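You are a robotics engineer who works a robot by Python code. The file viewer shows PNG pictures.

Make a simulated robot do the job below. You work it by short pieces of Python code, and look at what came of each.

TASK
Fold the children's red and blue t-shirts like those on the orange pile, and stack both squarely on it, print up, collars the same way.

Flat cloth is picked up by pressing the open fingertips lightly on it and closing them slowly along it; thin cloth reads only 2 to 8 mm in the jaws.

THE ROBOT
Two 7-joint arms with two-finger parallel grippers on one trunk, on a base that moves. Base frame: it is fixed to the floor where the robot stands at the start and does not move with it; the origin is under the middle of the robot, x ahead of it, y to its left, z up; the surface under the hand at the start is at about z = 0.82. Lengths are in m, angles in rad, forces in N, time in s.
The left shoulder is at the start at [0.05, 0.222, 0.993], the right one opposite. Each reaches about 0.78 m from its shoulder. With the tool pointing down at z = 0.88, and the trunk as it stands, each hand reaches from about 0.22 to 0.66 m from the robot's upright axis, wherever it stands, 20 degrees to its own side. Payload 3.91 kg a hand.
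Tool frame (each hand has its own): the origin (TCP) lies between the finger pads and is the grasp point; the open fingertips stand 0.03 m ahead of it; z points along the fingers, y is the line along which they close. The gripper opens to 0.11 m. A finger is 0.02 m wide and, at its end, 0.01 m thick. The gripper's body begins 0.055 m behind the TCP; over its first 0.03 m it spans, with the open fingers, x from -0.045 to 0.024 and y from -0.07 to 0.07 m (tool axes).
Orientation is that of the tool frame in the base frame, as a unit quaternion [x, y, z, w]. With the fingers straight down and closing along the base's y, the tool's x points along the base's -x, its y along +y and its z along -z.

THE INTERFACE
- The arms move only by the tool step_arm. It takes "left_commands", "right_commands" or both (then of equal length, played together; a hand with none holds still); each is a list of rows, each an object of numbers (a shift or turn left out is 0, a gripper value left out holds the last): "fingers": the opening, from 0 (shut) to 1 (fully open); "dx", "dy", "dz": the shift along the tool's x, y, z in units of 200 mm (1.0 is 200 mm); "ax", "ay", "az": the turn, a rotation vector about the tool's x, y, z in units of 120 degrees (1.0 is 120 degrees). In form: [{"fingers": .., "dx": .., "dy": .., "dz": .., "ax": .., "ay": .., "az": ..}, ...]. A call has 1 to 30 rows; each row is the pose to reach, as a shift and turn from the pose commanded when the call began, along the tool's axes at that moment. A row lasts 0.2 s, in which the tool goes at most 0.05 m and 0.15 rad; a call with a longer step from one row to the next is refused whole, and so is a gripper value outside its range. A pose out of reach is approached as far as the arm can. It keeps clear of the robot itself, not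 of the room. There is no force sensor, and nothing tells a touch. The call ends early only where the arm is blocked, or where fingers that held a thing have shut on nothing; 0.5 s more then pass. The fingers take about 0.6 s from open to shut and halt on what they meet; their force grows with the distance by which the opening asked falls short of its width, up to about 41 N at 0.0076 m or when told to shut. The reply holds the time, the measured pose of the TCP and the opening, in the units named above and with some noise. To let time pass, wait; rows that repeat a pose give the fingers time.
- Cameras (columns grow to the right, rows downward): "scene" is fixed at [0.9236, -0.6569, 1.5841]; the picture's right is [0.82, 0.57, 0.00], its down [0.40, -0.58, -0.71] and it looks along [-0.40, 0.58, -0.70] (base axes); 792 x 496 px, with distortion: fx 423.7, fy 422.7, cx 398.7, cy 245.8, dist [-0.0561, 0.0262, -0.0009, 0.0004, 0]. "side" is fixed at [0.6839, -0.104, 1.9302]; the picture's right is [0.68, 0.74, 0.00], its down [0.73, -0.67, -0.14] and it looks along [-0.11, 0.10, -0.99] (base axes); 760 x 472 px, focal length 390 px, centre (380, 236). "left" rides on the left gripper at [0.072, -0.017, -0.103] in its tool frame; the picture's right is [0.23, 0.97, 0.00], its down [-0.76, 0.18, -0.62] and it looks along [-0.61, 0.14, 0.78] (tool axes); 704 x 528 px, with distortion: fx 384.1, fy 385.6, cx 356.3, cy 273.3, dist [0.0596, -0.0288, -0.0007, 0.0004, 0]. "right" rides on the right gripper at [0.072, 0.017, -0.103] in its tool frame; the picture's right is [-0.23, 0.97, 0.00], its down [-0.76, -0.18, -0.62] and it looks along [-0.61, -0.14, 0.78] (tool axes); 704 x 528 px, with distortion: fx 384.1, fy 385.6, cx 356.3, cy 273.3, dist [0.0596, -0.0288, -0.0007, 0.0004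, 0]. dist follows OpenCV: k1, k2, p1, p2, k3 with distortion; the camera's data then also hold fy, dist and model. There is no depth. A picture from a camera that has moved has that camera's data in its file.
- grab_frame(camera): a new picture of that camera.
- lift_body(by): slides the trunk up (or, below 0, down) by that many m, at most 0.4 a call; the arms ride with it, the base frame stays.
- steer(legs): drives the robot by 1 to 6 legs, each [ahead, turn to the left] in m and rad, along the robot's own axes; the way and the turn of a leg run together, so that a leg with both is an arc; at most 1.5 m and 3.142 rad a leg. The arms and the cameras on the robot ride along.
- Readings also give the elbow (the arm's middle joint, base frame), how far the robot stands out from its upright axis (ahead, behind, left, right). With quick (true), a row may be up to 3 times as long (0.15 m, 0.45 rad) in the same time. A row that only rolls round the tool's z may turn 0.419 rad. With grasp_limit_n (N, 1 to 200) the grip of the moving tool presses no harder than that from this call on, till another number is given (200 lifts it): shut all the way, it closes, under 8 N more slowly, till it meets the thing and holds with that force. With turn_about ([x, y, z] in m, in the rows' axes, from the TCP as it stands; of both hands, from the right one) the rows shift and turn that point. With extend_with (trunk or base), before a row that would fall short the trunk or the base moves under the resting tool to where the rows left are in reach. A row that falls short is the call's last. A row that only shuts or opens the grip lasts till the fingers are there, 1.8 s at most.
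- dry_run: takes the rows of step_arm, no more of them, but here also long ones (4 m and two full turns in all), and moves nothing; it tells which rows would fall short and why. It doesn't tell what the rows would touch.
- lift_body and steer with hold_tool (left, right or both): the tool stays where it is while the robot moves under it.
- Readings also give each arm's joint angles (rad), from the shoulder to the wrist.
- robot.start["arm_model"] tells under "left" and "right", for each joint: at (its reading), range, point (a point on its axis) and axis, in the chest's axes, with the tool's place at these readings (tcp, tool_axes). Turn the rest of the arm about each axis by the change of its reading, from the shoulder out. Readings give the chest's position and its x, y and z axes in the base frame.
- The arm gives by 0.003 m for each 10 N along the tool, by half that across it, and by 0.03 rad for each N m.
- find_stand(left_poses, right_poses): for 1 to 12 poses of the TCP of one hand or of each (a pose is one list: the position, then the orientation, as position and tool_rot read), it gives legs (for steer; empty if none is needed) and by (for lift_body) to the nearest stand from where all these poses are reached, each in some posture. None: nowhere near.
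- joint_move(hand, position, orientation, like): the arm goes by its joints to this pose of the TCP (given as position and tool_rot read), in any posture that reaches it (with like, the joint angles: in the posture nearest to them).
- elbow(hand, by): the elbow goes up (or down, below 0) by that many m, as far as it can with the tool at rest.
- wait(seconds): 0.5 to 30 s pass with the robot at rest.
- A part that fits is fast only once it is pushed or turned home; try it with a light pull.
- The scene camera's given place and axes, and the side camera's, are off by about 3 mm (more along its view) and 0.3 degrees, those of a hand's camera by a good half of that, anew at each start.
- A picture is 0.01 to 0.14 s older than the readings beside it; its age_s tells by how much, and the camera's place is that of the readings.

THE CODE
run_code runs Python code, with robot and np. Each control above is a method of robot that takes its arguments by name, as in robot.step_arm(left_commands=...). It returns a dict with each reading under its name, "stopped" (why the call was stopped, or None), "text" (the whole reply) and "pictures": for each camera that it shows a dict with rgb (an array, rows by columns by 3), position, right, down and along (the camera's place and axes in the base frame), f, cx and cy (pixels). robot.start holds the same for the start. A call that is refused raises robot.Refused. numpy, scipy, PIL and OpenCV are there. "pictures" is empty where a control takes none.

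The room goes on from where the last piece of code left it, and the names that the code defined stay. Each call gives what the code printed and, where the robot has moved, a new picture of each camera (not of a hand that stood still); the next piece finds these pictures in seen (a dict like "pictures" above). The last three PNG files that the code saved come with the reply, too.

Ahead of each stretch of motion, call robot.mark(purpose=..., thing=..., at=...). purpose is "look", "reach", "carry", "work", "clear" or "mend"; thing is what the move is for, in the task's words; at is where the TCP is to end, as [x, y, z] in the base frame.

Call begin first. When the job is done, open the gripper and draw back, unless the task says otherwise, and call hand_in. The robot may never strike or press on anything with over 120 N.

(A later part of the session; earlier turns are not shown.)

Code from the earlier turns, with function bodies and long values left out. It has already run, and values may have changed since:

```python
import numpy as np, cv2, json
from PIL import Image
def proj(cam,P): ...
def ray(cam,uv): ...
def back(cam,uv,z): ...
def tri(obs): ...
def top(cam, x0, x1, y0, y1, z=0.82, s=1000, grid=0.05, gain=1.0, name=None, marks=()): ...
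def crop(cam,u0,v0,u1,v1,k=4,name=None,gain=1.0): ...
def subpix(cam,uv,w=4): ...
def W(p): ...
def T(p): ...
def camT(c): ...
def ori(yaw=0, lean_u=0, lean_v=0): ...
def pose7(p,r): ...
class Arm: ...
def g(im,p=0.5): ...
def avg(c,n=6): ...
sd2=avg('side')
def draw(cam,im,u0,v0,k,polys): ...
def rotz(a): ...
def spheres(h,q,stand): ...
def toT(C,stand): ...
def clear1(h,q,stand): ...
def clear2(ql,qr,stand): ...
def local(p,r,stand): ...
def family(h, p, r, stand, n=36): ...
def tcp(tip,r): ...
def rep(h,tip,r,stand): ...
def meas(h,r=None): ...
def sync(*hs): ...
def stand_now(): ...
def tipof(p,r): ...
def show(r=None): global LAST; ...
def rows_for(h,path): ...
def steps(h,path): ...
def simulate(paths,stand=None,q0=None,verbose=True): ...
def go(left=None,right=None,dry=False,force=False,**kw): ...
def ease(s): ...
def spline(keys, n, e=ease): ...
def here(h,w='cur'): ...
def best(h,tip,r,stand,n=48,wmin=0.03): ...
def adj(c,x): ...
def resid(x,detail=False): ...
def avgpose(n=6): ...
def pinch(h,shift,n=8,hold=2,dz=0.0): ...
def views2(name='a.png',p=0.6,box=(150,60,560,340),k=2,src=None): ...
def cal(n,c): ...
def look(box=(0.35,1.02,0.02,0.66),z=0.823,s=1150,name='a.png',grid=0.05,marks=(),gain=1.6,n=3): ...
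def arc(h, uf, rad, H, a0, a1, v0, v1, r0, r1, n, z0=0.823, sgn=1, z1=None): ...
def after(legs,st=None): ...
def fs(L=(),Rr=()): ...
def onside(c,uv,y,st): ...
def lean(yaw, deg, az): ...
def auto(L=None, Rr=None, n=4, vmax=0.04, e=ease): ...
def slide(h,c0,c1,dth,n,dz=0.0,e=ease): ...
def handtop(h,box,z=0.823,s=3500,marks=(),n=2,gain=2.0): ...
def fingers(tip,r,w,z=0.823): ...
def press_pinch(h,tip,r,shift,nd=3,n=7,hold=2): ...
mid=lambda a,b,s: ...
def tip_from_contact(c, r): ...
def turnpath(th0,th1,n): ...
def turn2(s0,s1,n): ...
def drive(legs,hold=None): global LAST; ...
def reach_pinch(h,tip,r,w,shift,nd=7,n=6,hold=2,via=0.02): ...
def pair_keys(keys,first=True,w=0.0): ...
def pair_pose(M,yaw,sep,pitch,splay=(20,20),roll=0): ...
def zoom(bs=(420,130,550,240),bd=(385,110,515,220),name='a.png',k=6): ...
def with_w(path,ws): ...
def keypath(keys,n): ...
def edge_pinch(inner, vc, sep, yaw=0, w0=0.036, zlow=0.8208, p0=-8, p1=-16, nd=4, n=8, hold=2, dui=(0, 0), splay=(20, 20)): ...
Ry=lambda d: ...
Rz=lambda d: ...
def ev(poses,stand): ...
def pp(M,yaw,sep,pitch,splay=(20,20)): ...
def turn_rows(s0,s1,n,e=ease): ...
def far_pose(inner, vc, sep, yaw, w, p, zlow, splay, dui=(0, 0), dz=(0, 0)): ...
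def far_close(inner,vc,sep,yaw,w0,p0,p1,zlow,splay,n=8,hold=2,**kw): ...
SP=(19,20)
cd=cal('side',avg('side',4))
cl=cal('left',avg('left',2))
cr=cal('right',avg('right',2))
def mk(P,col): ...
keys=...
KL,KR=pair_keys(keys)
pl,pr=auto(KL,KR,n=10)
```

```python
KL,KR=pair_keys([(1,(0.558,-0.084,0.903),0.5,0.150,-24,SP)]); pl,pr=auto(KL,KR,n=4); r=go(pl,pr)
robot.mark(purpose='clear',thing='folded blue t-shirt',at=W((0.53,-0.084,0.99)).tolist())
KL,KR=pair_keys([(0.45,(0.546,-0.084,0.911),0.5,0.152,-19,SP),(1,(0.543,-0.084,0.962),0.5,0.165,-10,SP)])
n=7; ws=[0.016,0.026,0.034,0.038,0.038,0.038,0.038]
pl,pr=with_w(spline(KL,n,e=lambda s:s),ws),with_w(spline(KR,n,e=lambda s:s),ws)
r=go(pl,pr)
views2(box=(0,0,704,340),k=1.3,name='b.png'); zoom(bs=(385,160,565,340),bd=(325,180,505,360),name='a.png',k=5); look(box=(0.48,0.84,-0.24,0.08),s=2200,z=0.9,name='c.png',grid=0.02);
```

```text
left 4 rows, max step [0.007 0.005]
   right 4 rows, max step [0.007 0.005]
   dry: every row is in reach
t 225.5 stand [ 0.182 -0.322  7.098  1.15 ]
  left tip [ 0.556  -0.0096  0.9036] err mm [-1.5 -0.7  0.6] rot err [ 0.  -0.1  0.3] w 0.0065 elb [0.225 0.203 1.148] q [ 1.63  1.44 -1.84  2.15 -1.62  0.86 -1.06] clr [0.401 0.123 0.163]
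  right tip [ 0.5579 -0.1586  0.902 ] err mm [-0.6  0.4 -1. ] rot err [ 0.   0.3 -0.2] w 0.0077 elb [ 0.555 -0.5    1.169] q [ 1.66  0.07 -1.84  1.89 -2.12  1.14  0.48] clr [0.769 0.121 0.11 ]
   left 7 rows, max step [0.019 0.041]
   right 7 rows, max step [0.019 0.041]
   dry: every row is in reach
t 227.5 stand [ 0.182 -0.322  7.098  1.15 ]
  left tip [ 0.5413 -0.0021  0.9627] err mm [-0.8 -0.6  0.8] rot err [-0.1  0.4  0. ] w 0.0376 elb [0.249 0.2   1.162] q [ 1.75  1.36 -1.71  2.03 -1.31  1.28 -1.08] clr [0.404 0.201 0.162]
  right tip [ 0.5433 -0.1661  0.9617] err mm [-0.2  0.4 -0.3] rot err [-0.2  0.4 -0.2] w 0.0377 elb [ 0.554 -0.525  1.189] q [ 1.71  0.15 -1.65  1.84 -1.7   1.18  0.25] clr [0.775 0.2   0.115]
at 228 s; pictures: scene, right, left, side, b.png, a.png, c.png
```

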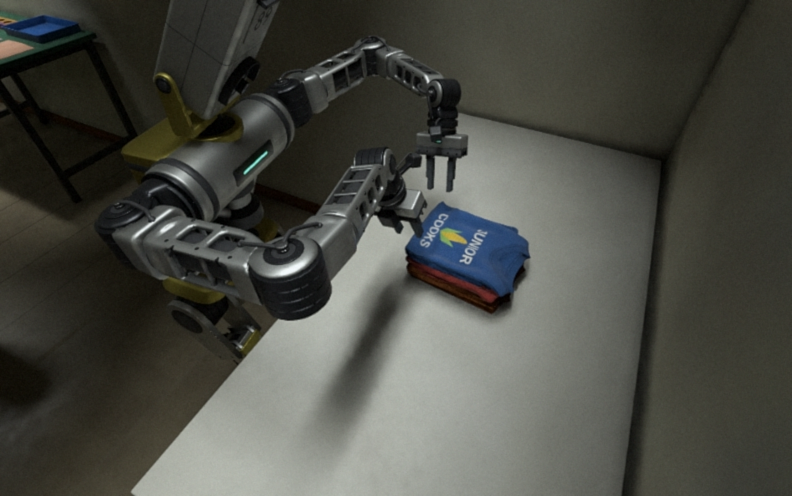

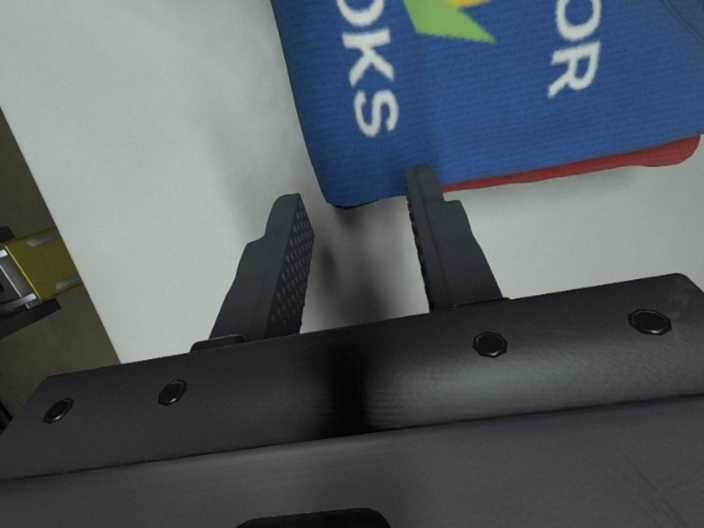

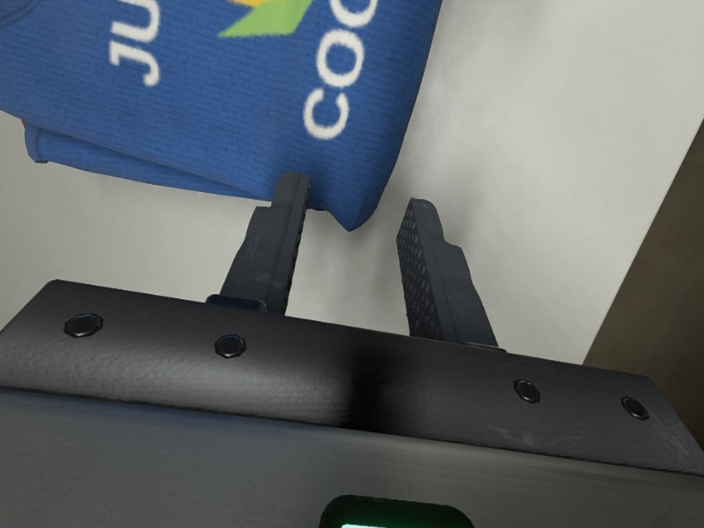

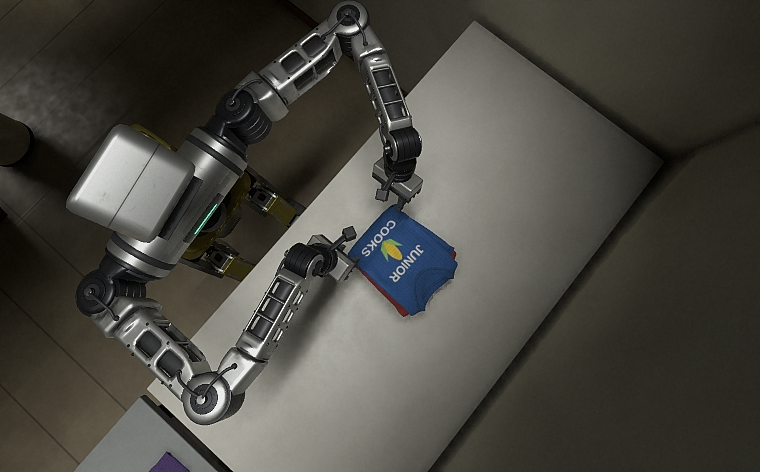

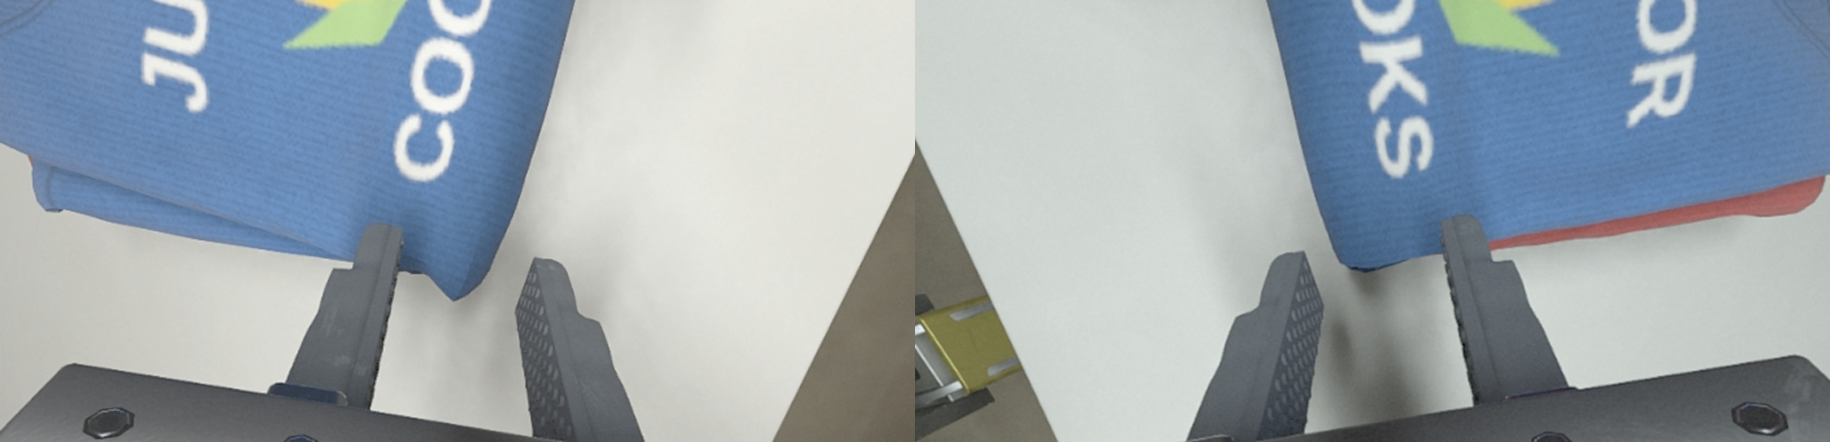

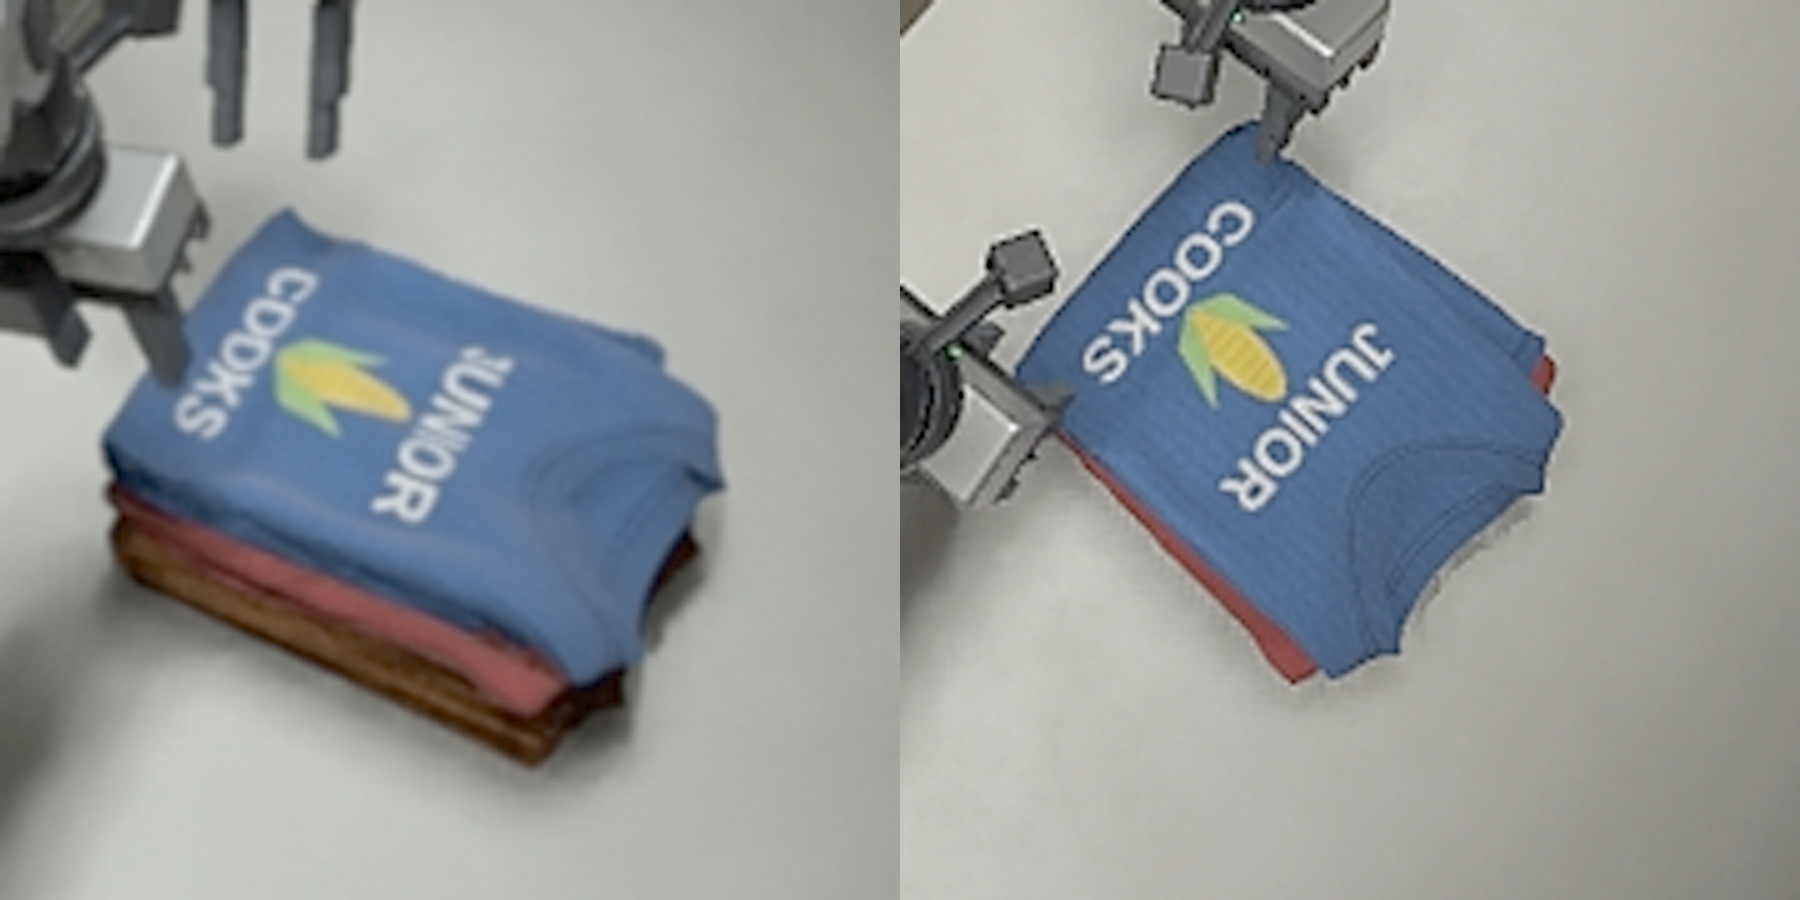

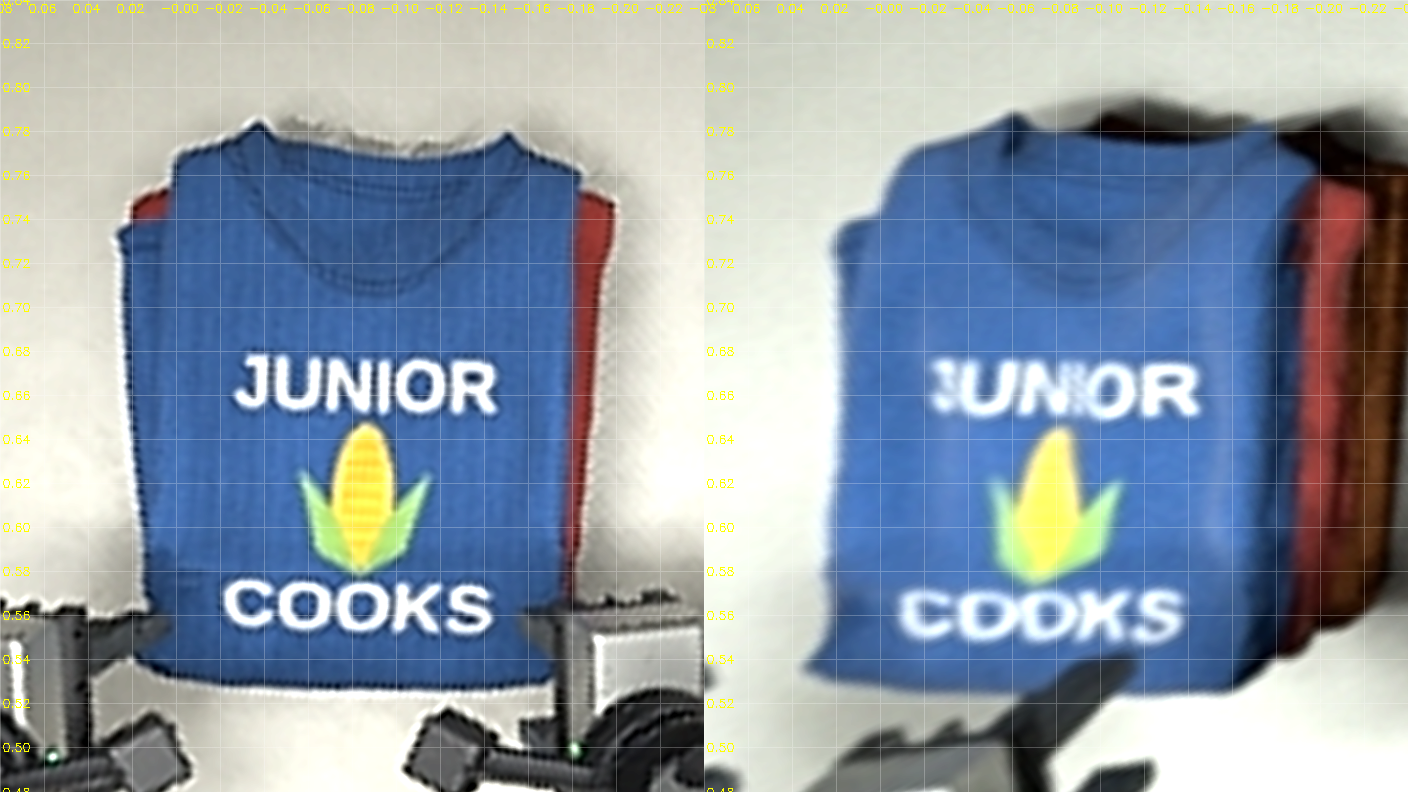

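```python
robot.mark(purpose='clear',thing='stack of t-shirts',at=W((0.47,-0.17,1.09)).tolist())
hl=here('left'); hr=here('right')
pl,pr=auto([hl,(1,(0.485,-0.035,1.06),ori(95,0,10),0.11)],[hr,(1,(0.47,-0.33,1.06),ori(-85,0,-10),0.11)],n=8)
q,wst=simulate({'left':pl,'right':pr}); assert wst[('both','arms')][0]>0.02
r=go(pl,pr)
zoom(bs=(385,180,565,340),bd=(325,185,485,345),name='a.png',k=5)
a=cal('side',avg('side',6)); b=cal('scene',avg('scene',6))
ims=[top(c,0.48,0.84,-0.24,0.08,z=z,s=1900,grid=0.02,gain=1.6) for c,z in((a,0.895),(b,0.895))]
try: ims.append(top(cal('side',sd2),0.48,0.84,-0.24,0.08,z=0.85,s=1900,grid=0.02,gain=1.6))
except Exception as e: print(e)
Image.fromarray(np.hstack(ims)).save('c.png')
Image.fromarray(np.vstack([np.hstack([robot.start['pictures']['scene']['rgb'][:472],robot.start['pictures']['side']['rgb']]),np.hstack([b['rgb'][:472],a['rgb']])])).save('b.png')
```

```text
sim left {'-err': (-0.0, 7), 'margin': (0.312, 7, 6), 'wall': (0.404, 0), 'table': (0.21, 0), 'body': (0.16, 7)} [ 2.    1.23 -1.59  2.11 -1.12  1.69 -0.66]
   sim right {'-err': (-0.0, 7), 'margin': (0.299, 7, 4), 'wall': (0.788, 0), 'table': (0.209, 0), 'body': (0.08, 7)} [ 1.91  0.58 -1.41  2.21 -1.17  1.5   0.15]
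   sim both {'arms': (0.064, 0)} 
   left 8 rows, max step [0.018 0.04 ]
   right 8 rows, max step [0.031 0.038]
   dry: every row is in reach
t 229.6 stand [ 0.182 -0.321  7.098  1.149]
  left tip [ 0.4848 -0.0356  1.0613] err mm [-0.  -0.7  1.4] rot err [0.1 0.4 0. ] w 0.11 elb [0.279 0.189 1.202] q [ 2.02  1.22 -1.61  2.11 -1.11  1.7  -0.65] clr [0.415 0.312 0.16 ]
  right tip [ 0.4697 -0.329   1.0608] err mm [-0.1  1.   0.8] rot err [-0.   0.4 -0.2] w 0.1097 elb [ 0.521 -0.648  1.236] q [ 1.9   0.57 -1.39  2.21 -1.17  1.52  0.16] clr [0.912 0.302 0.081]
at 230 s; pictures: scene, right, left, side, a.png, c.png, b.png
```

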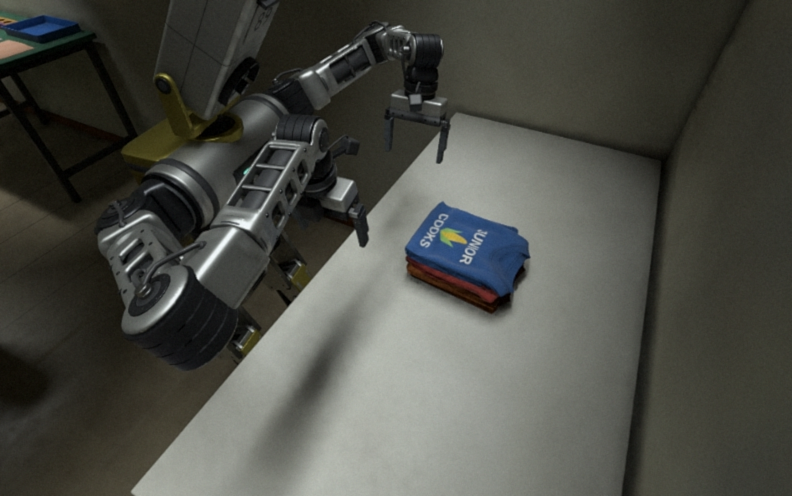

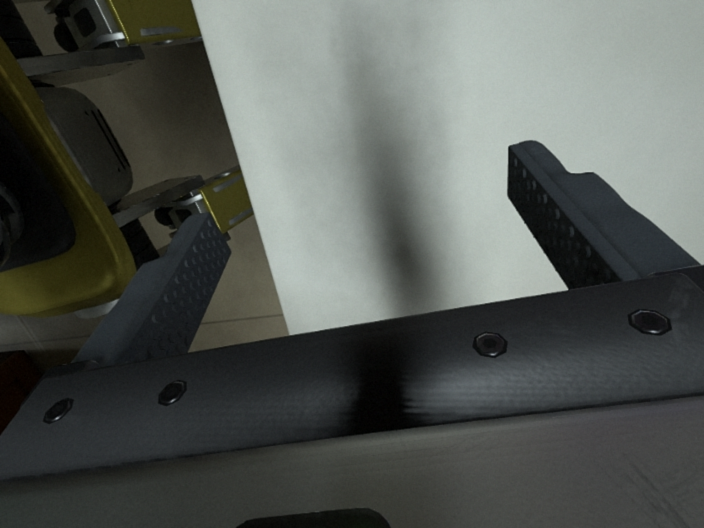

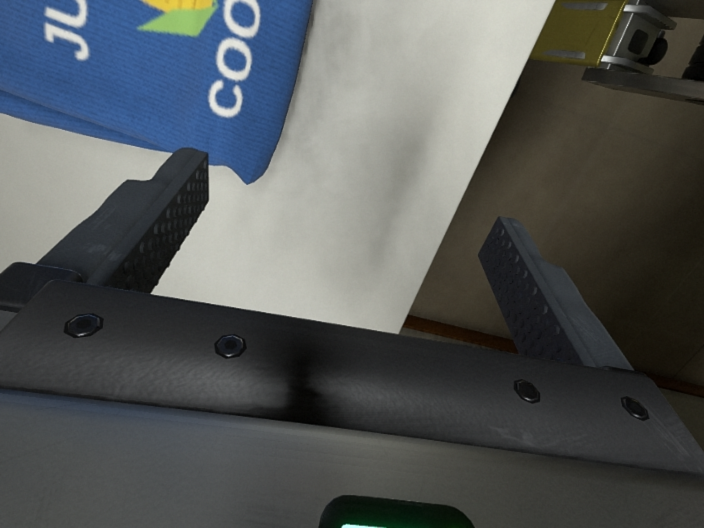

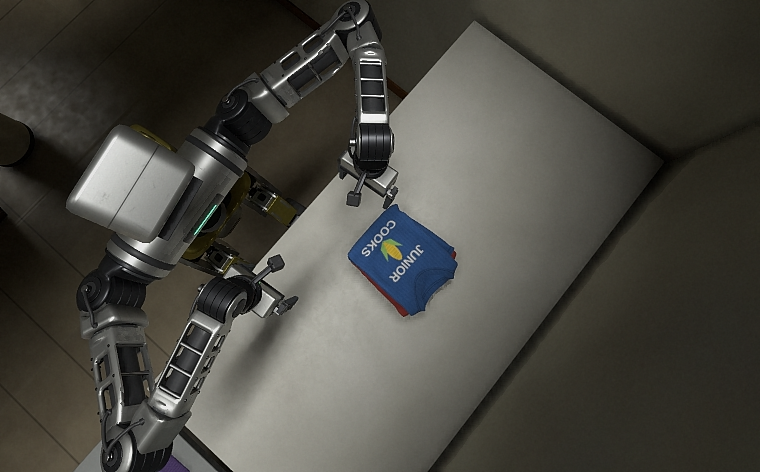

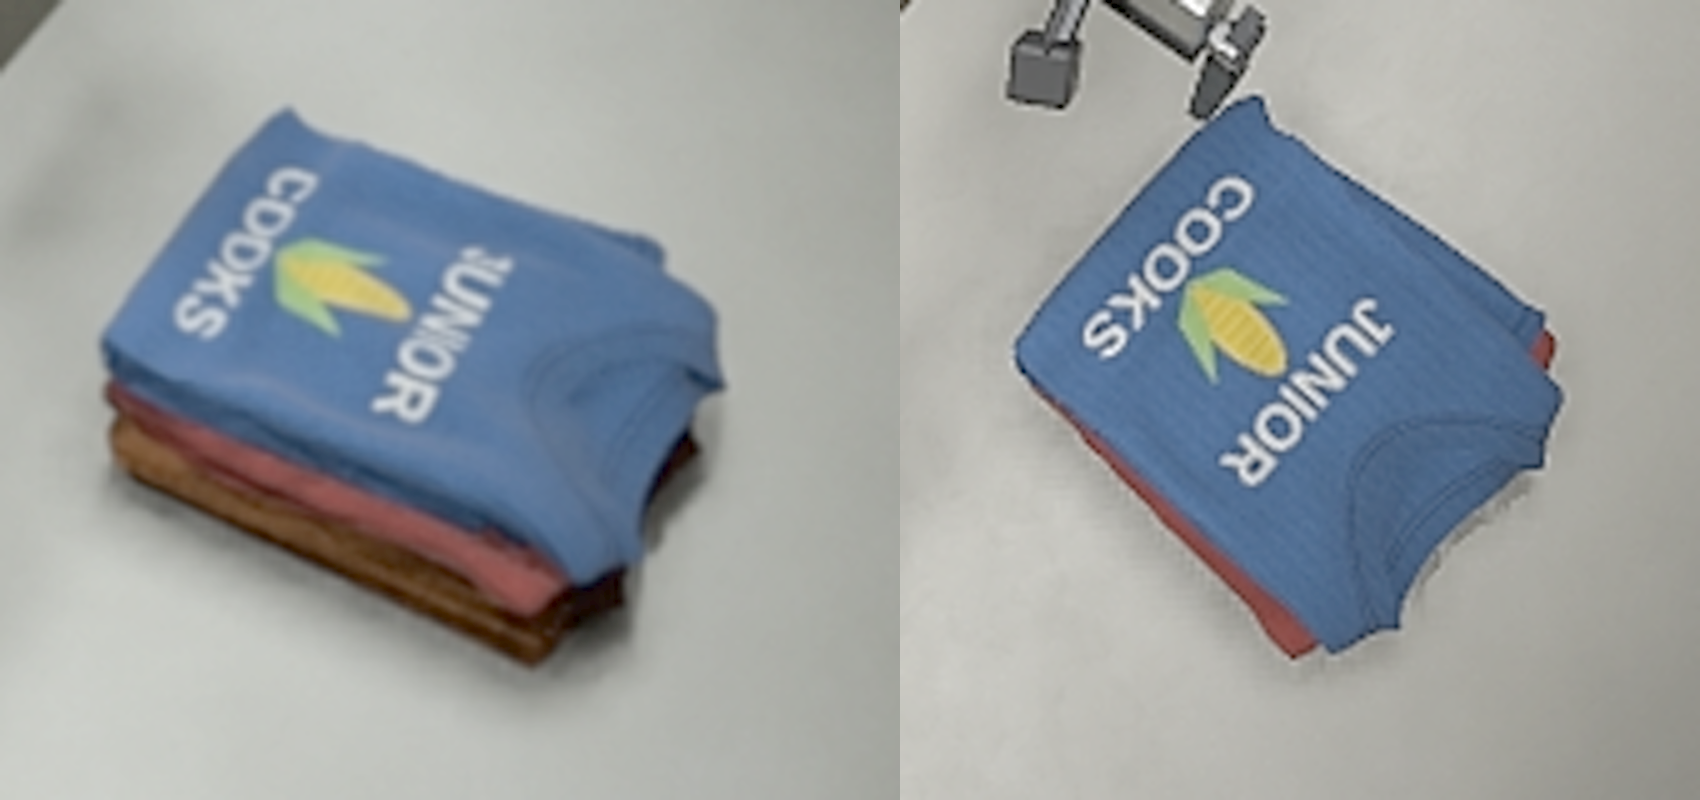

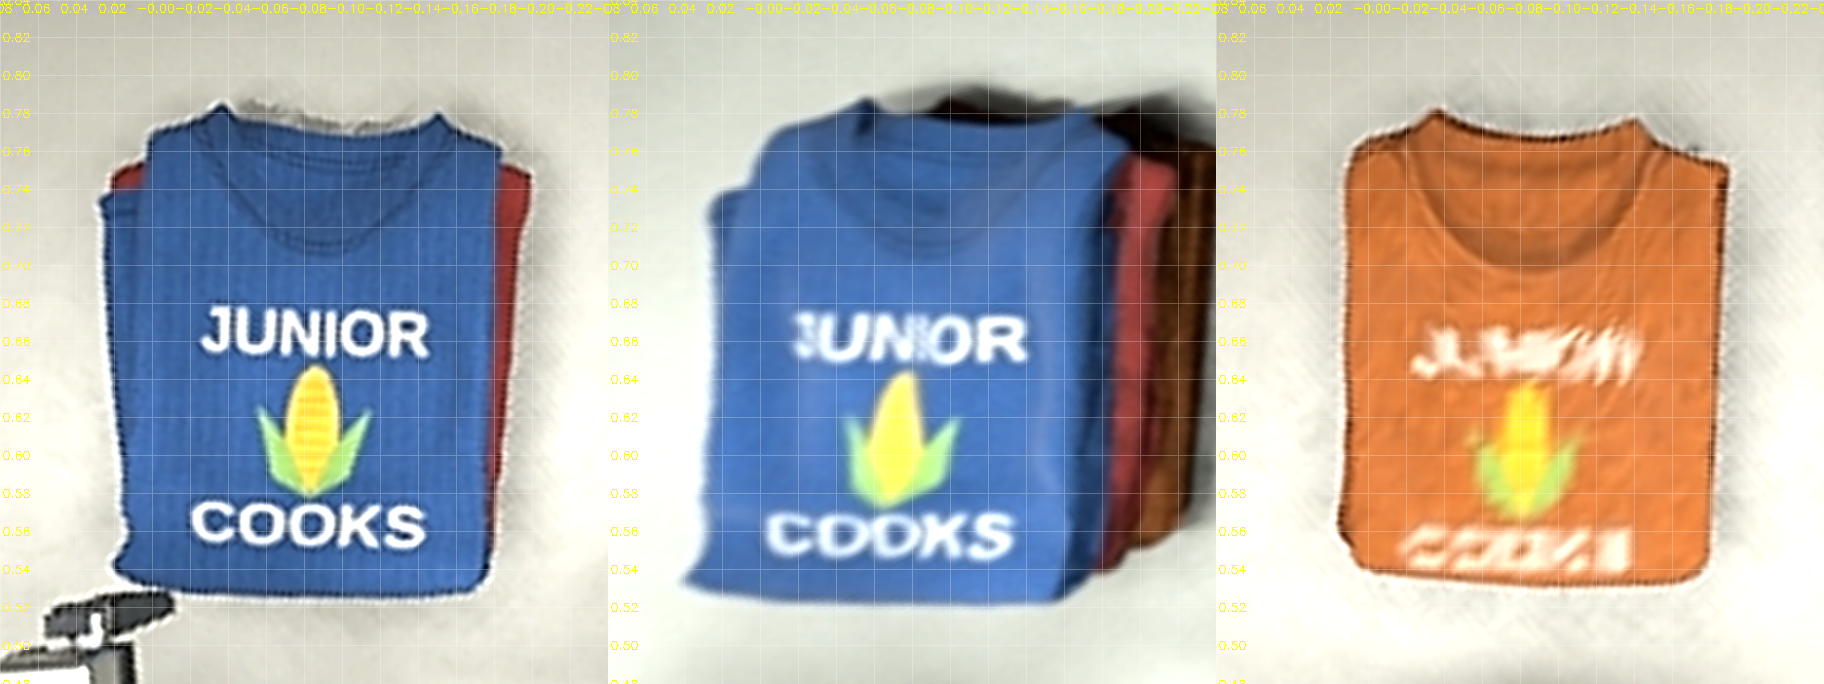

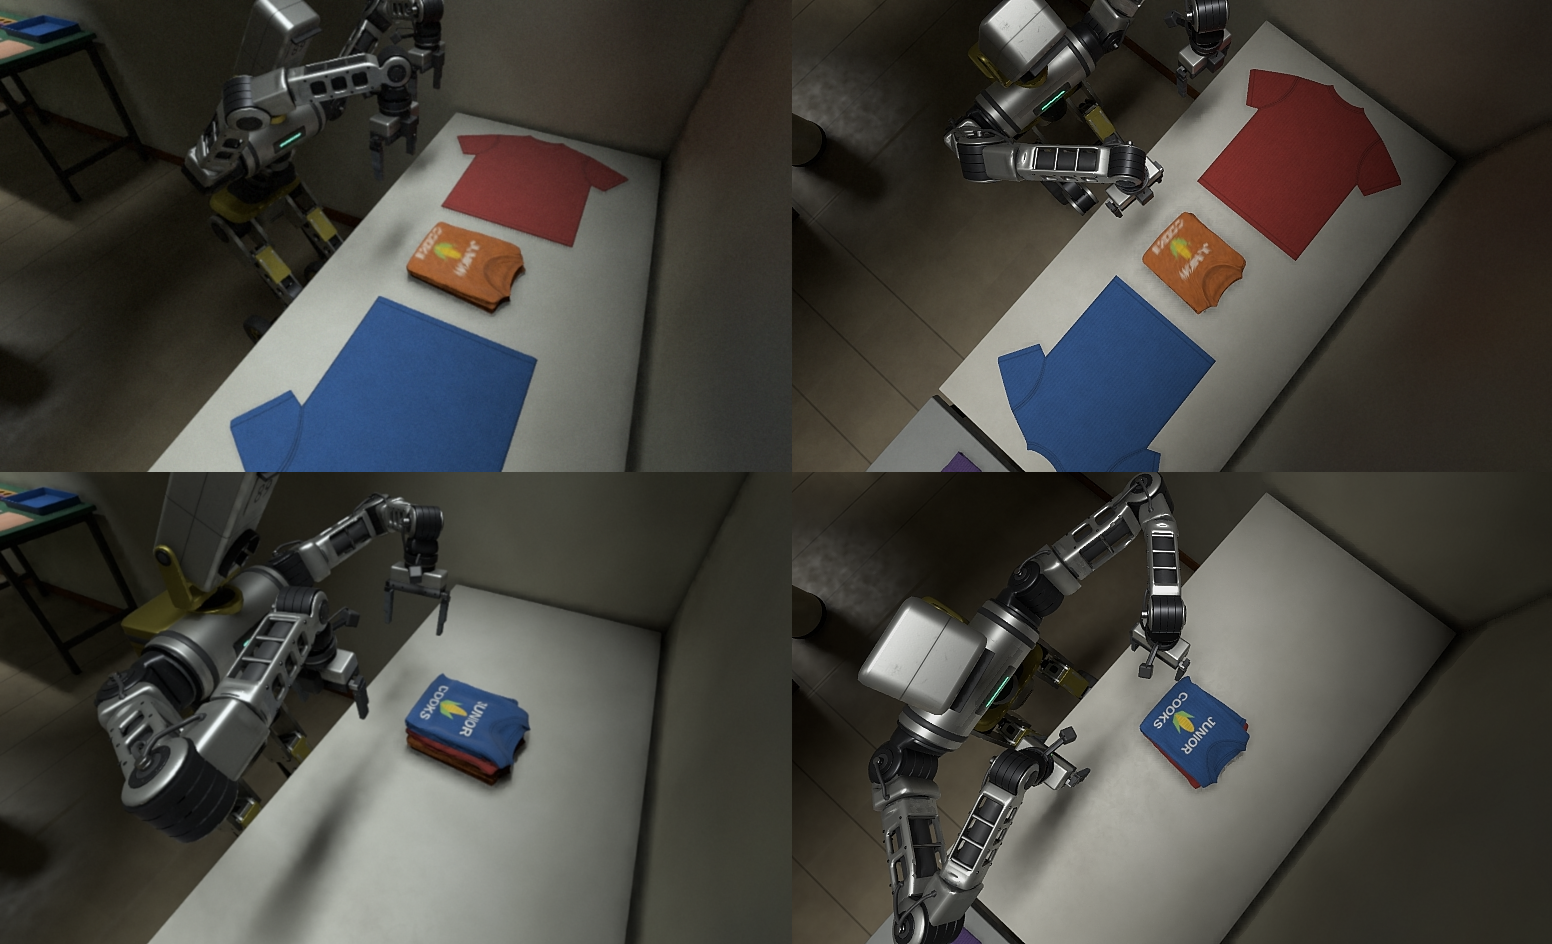

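Request:
hand_in()

```text
Handed in.
```

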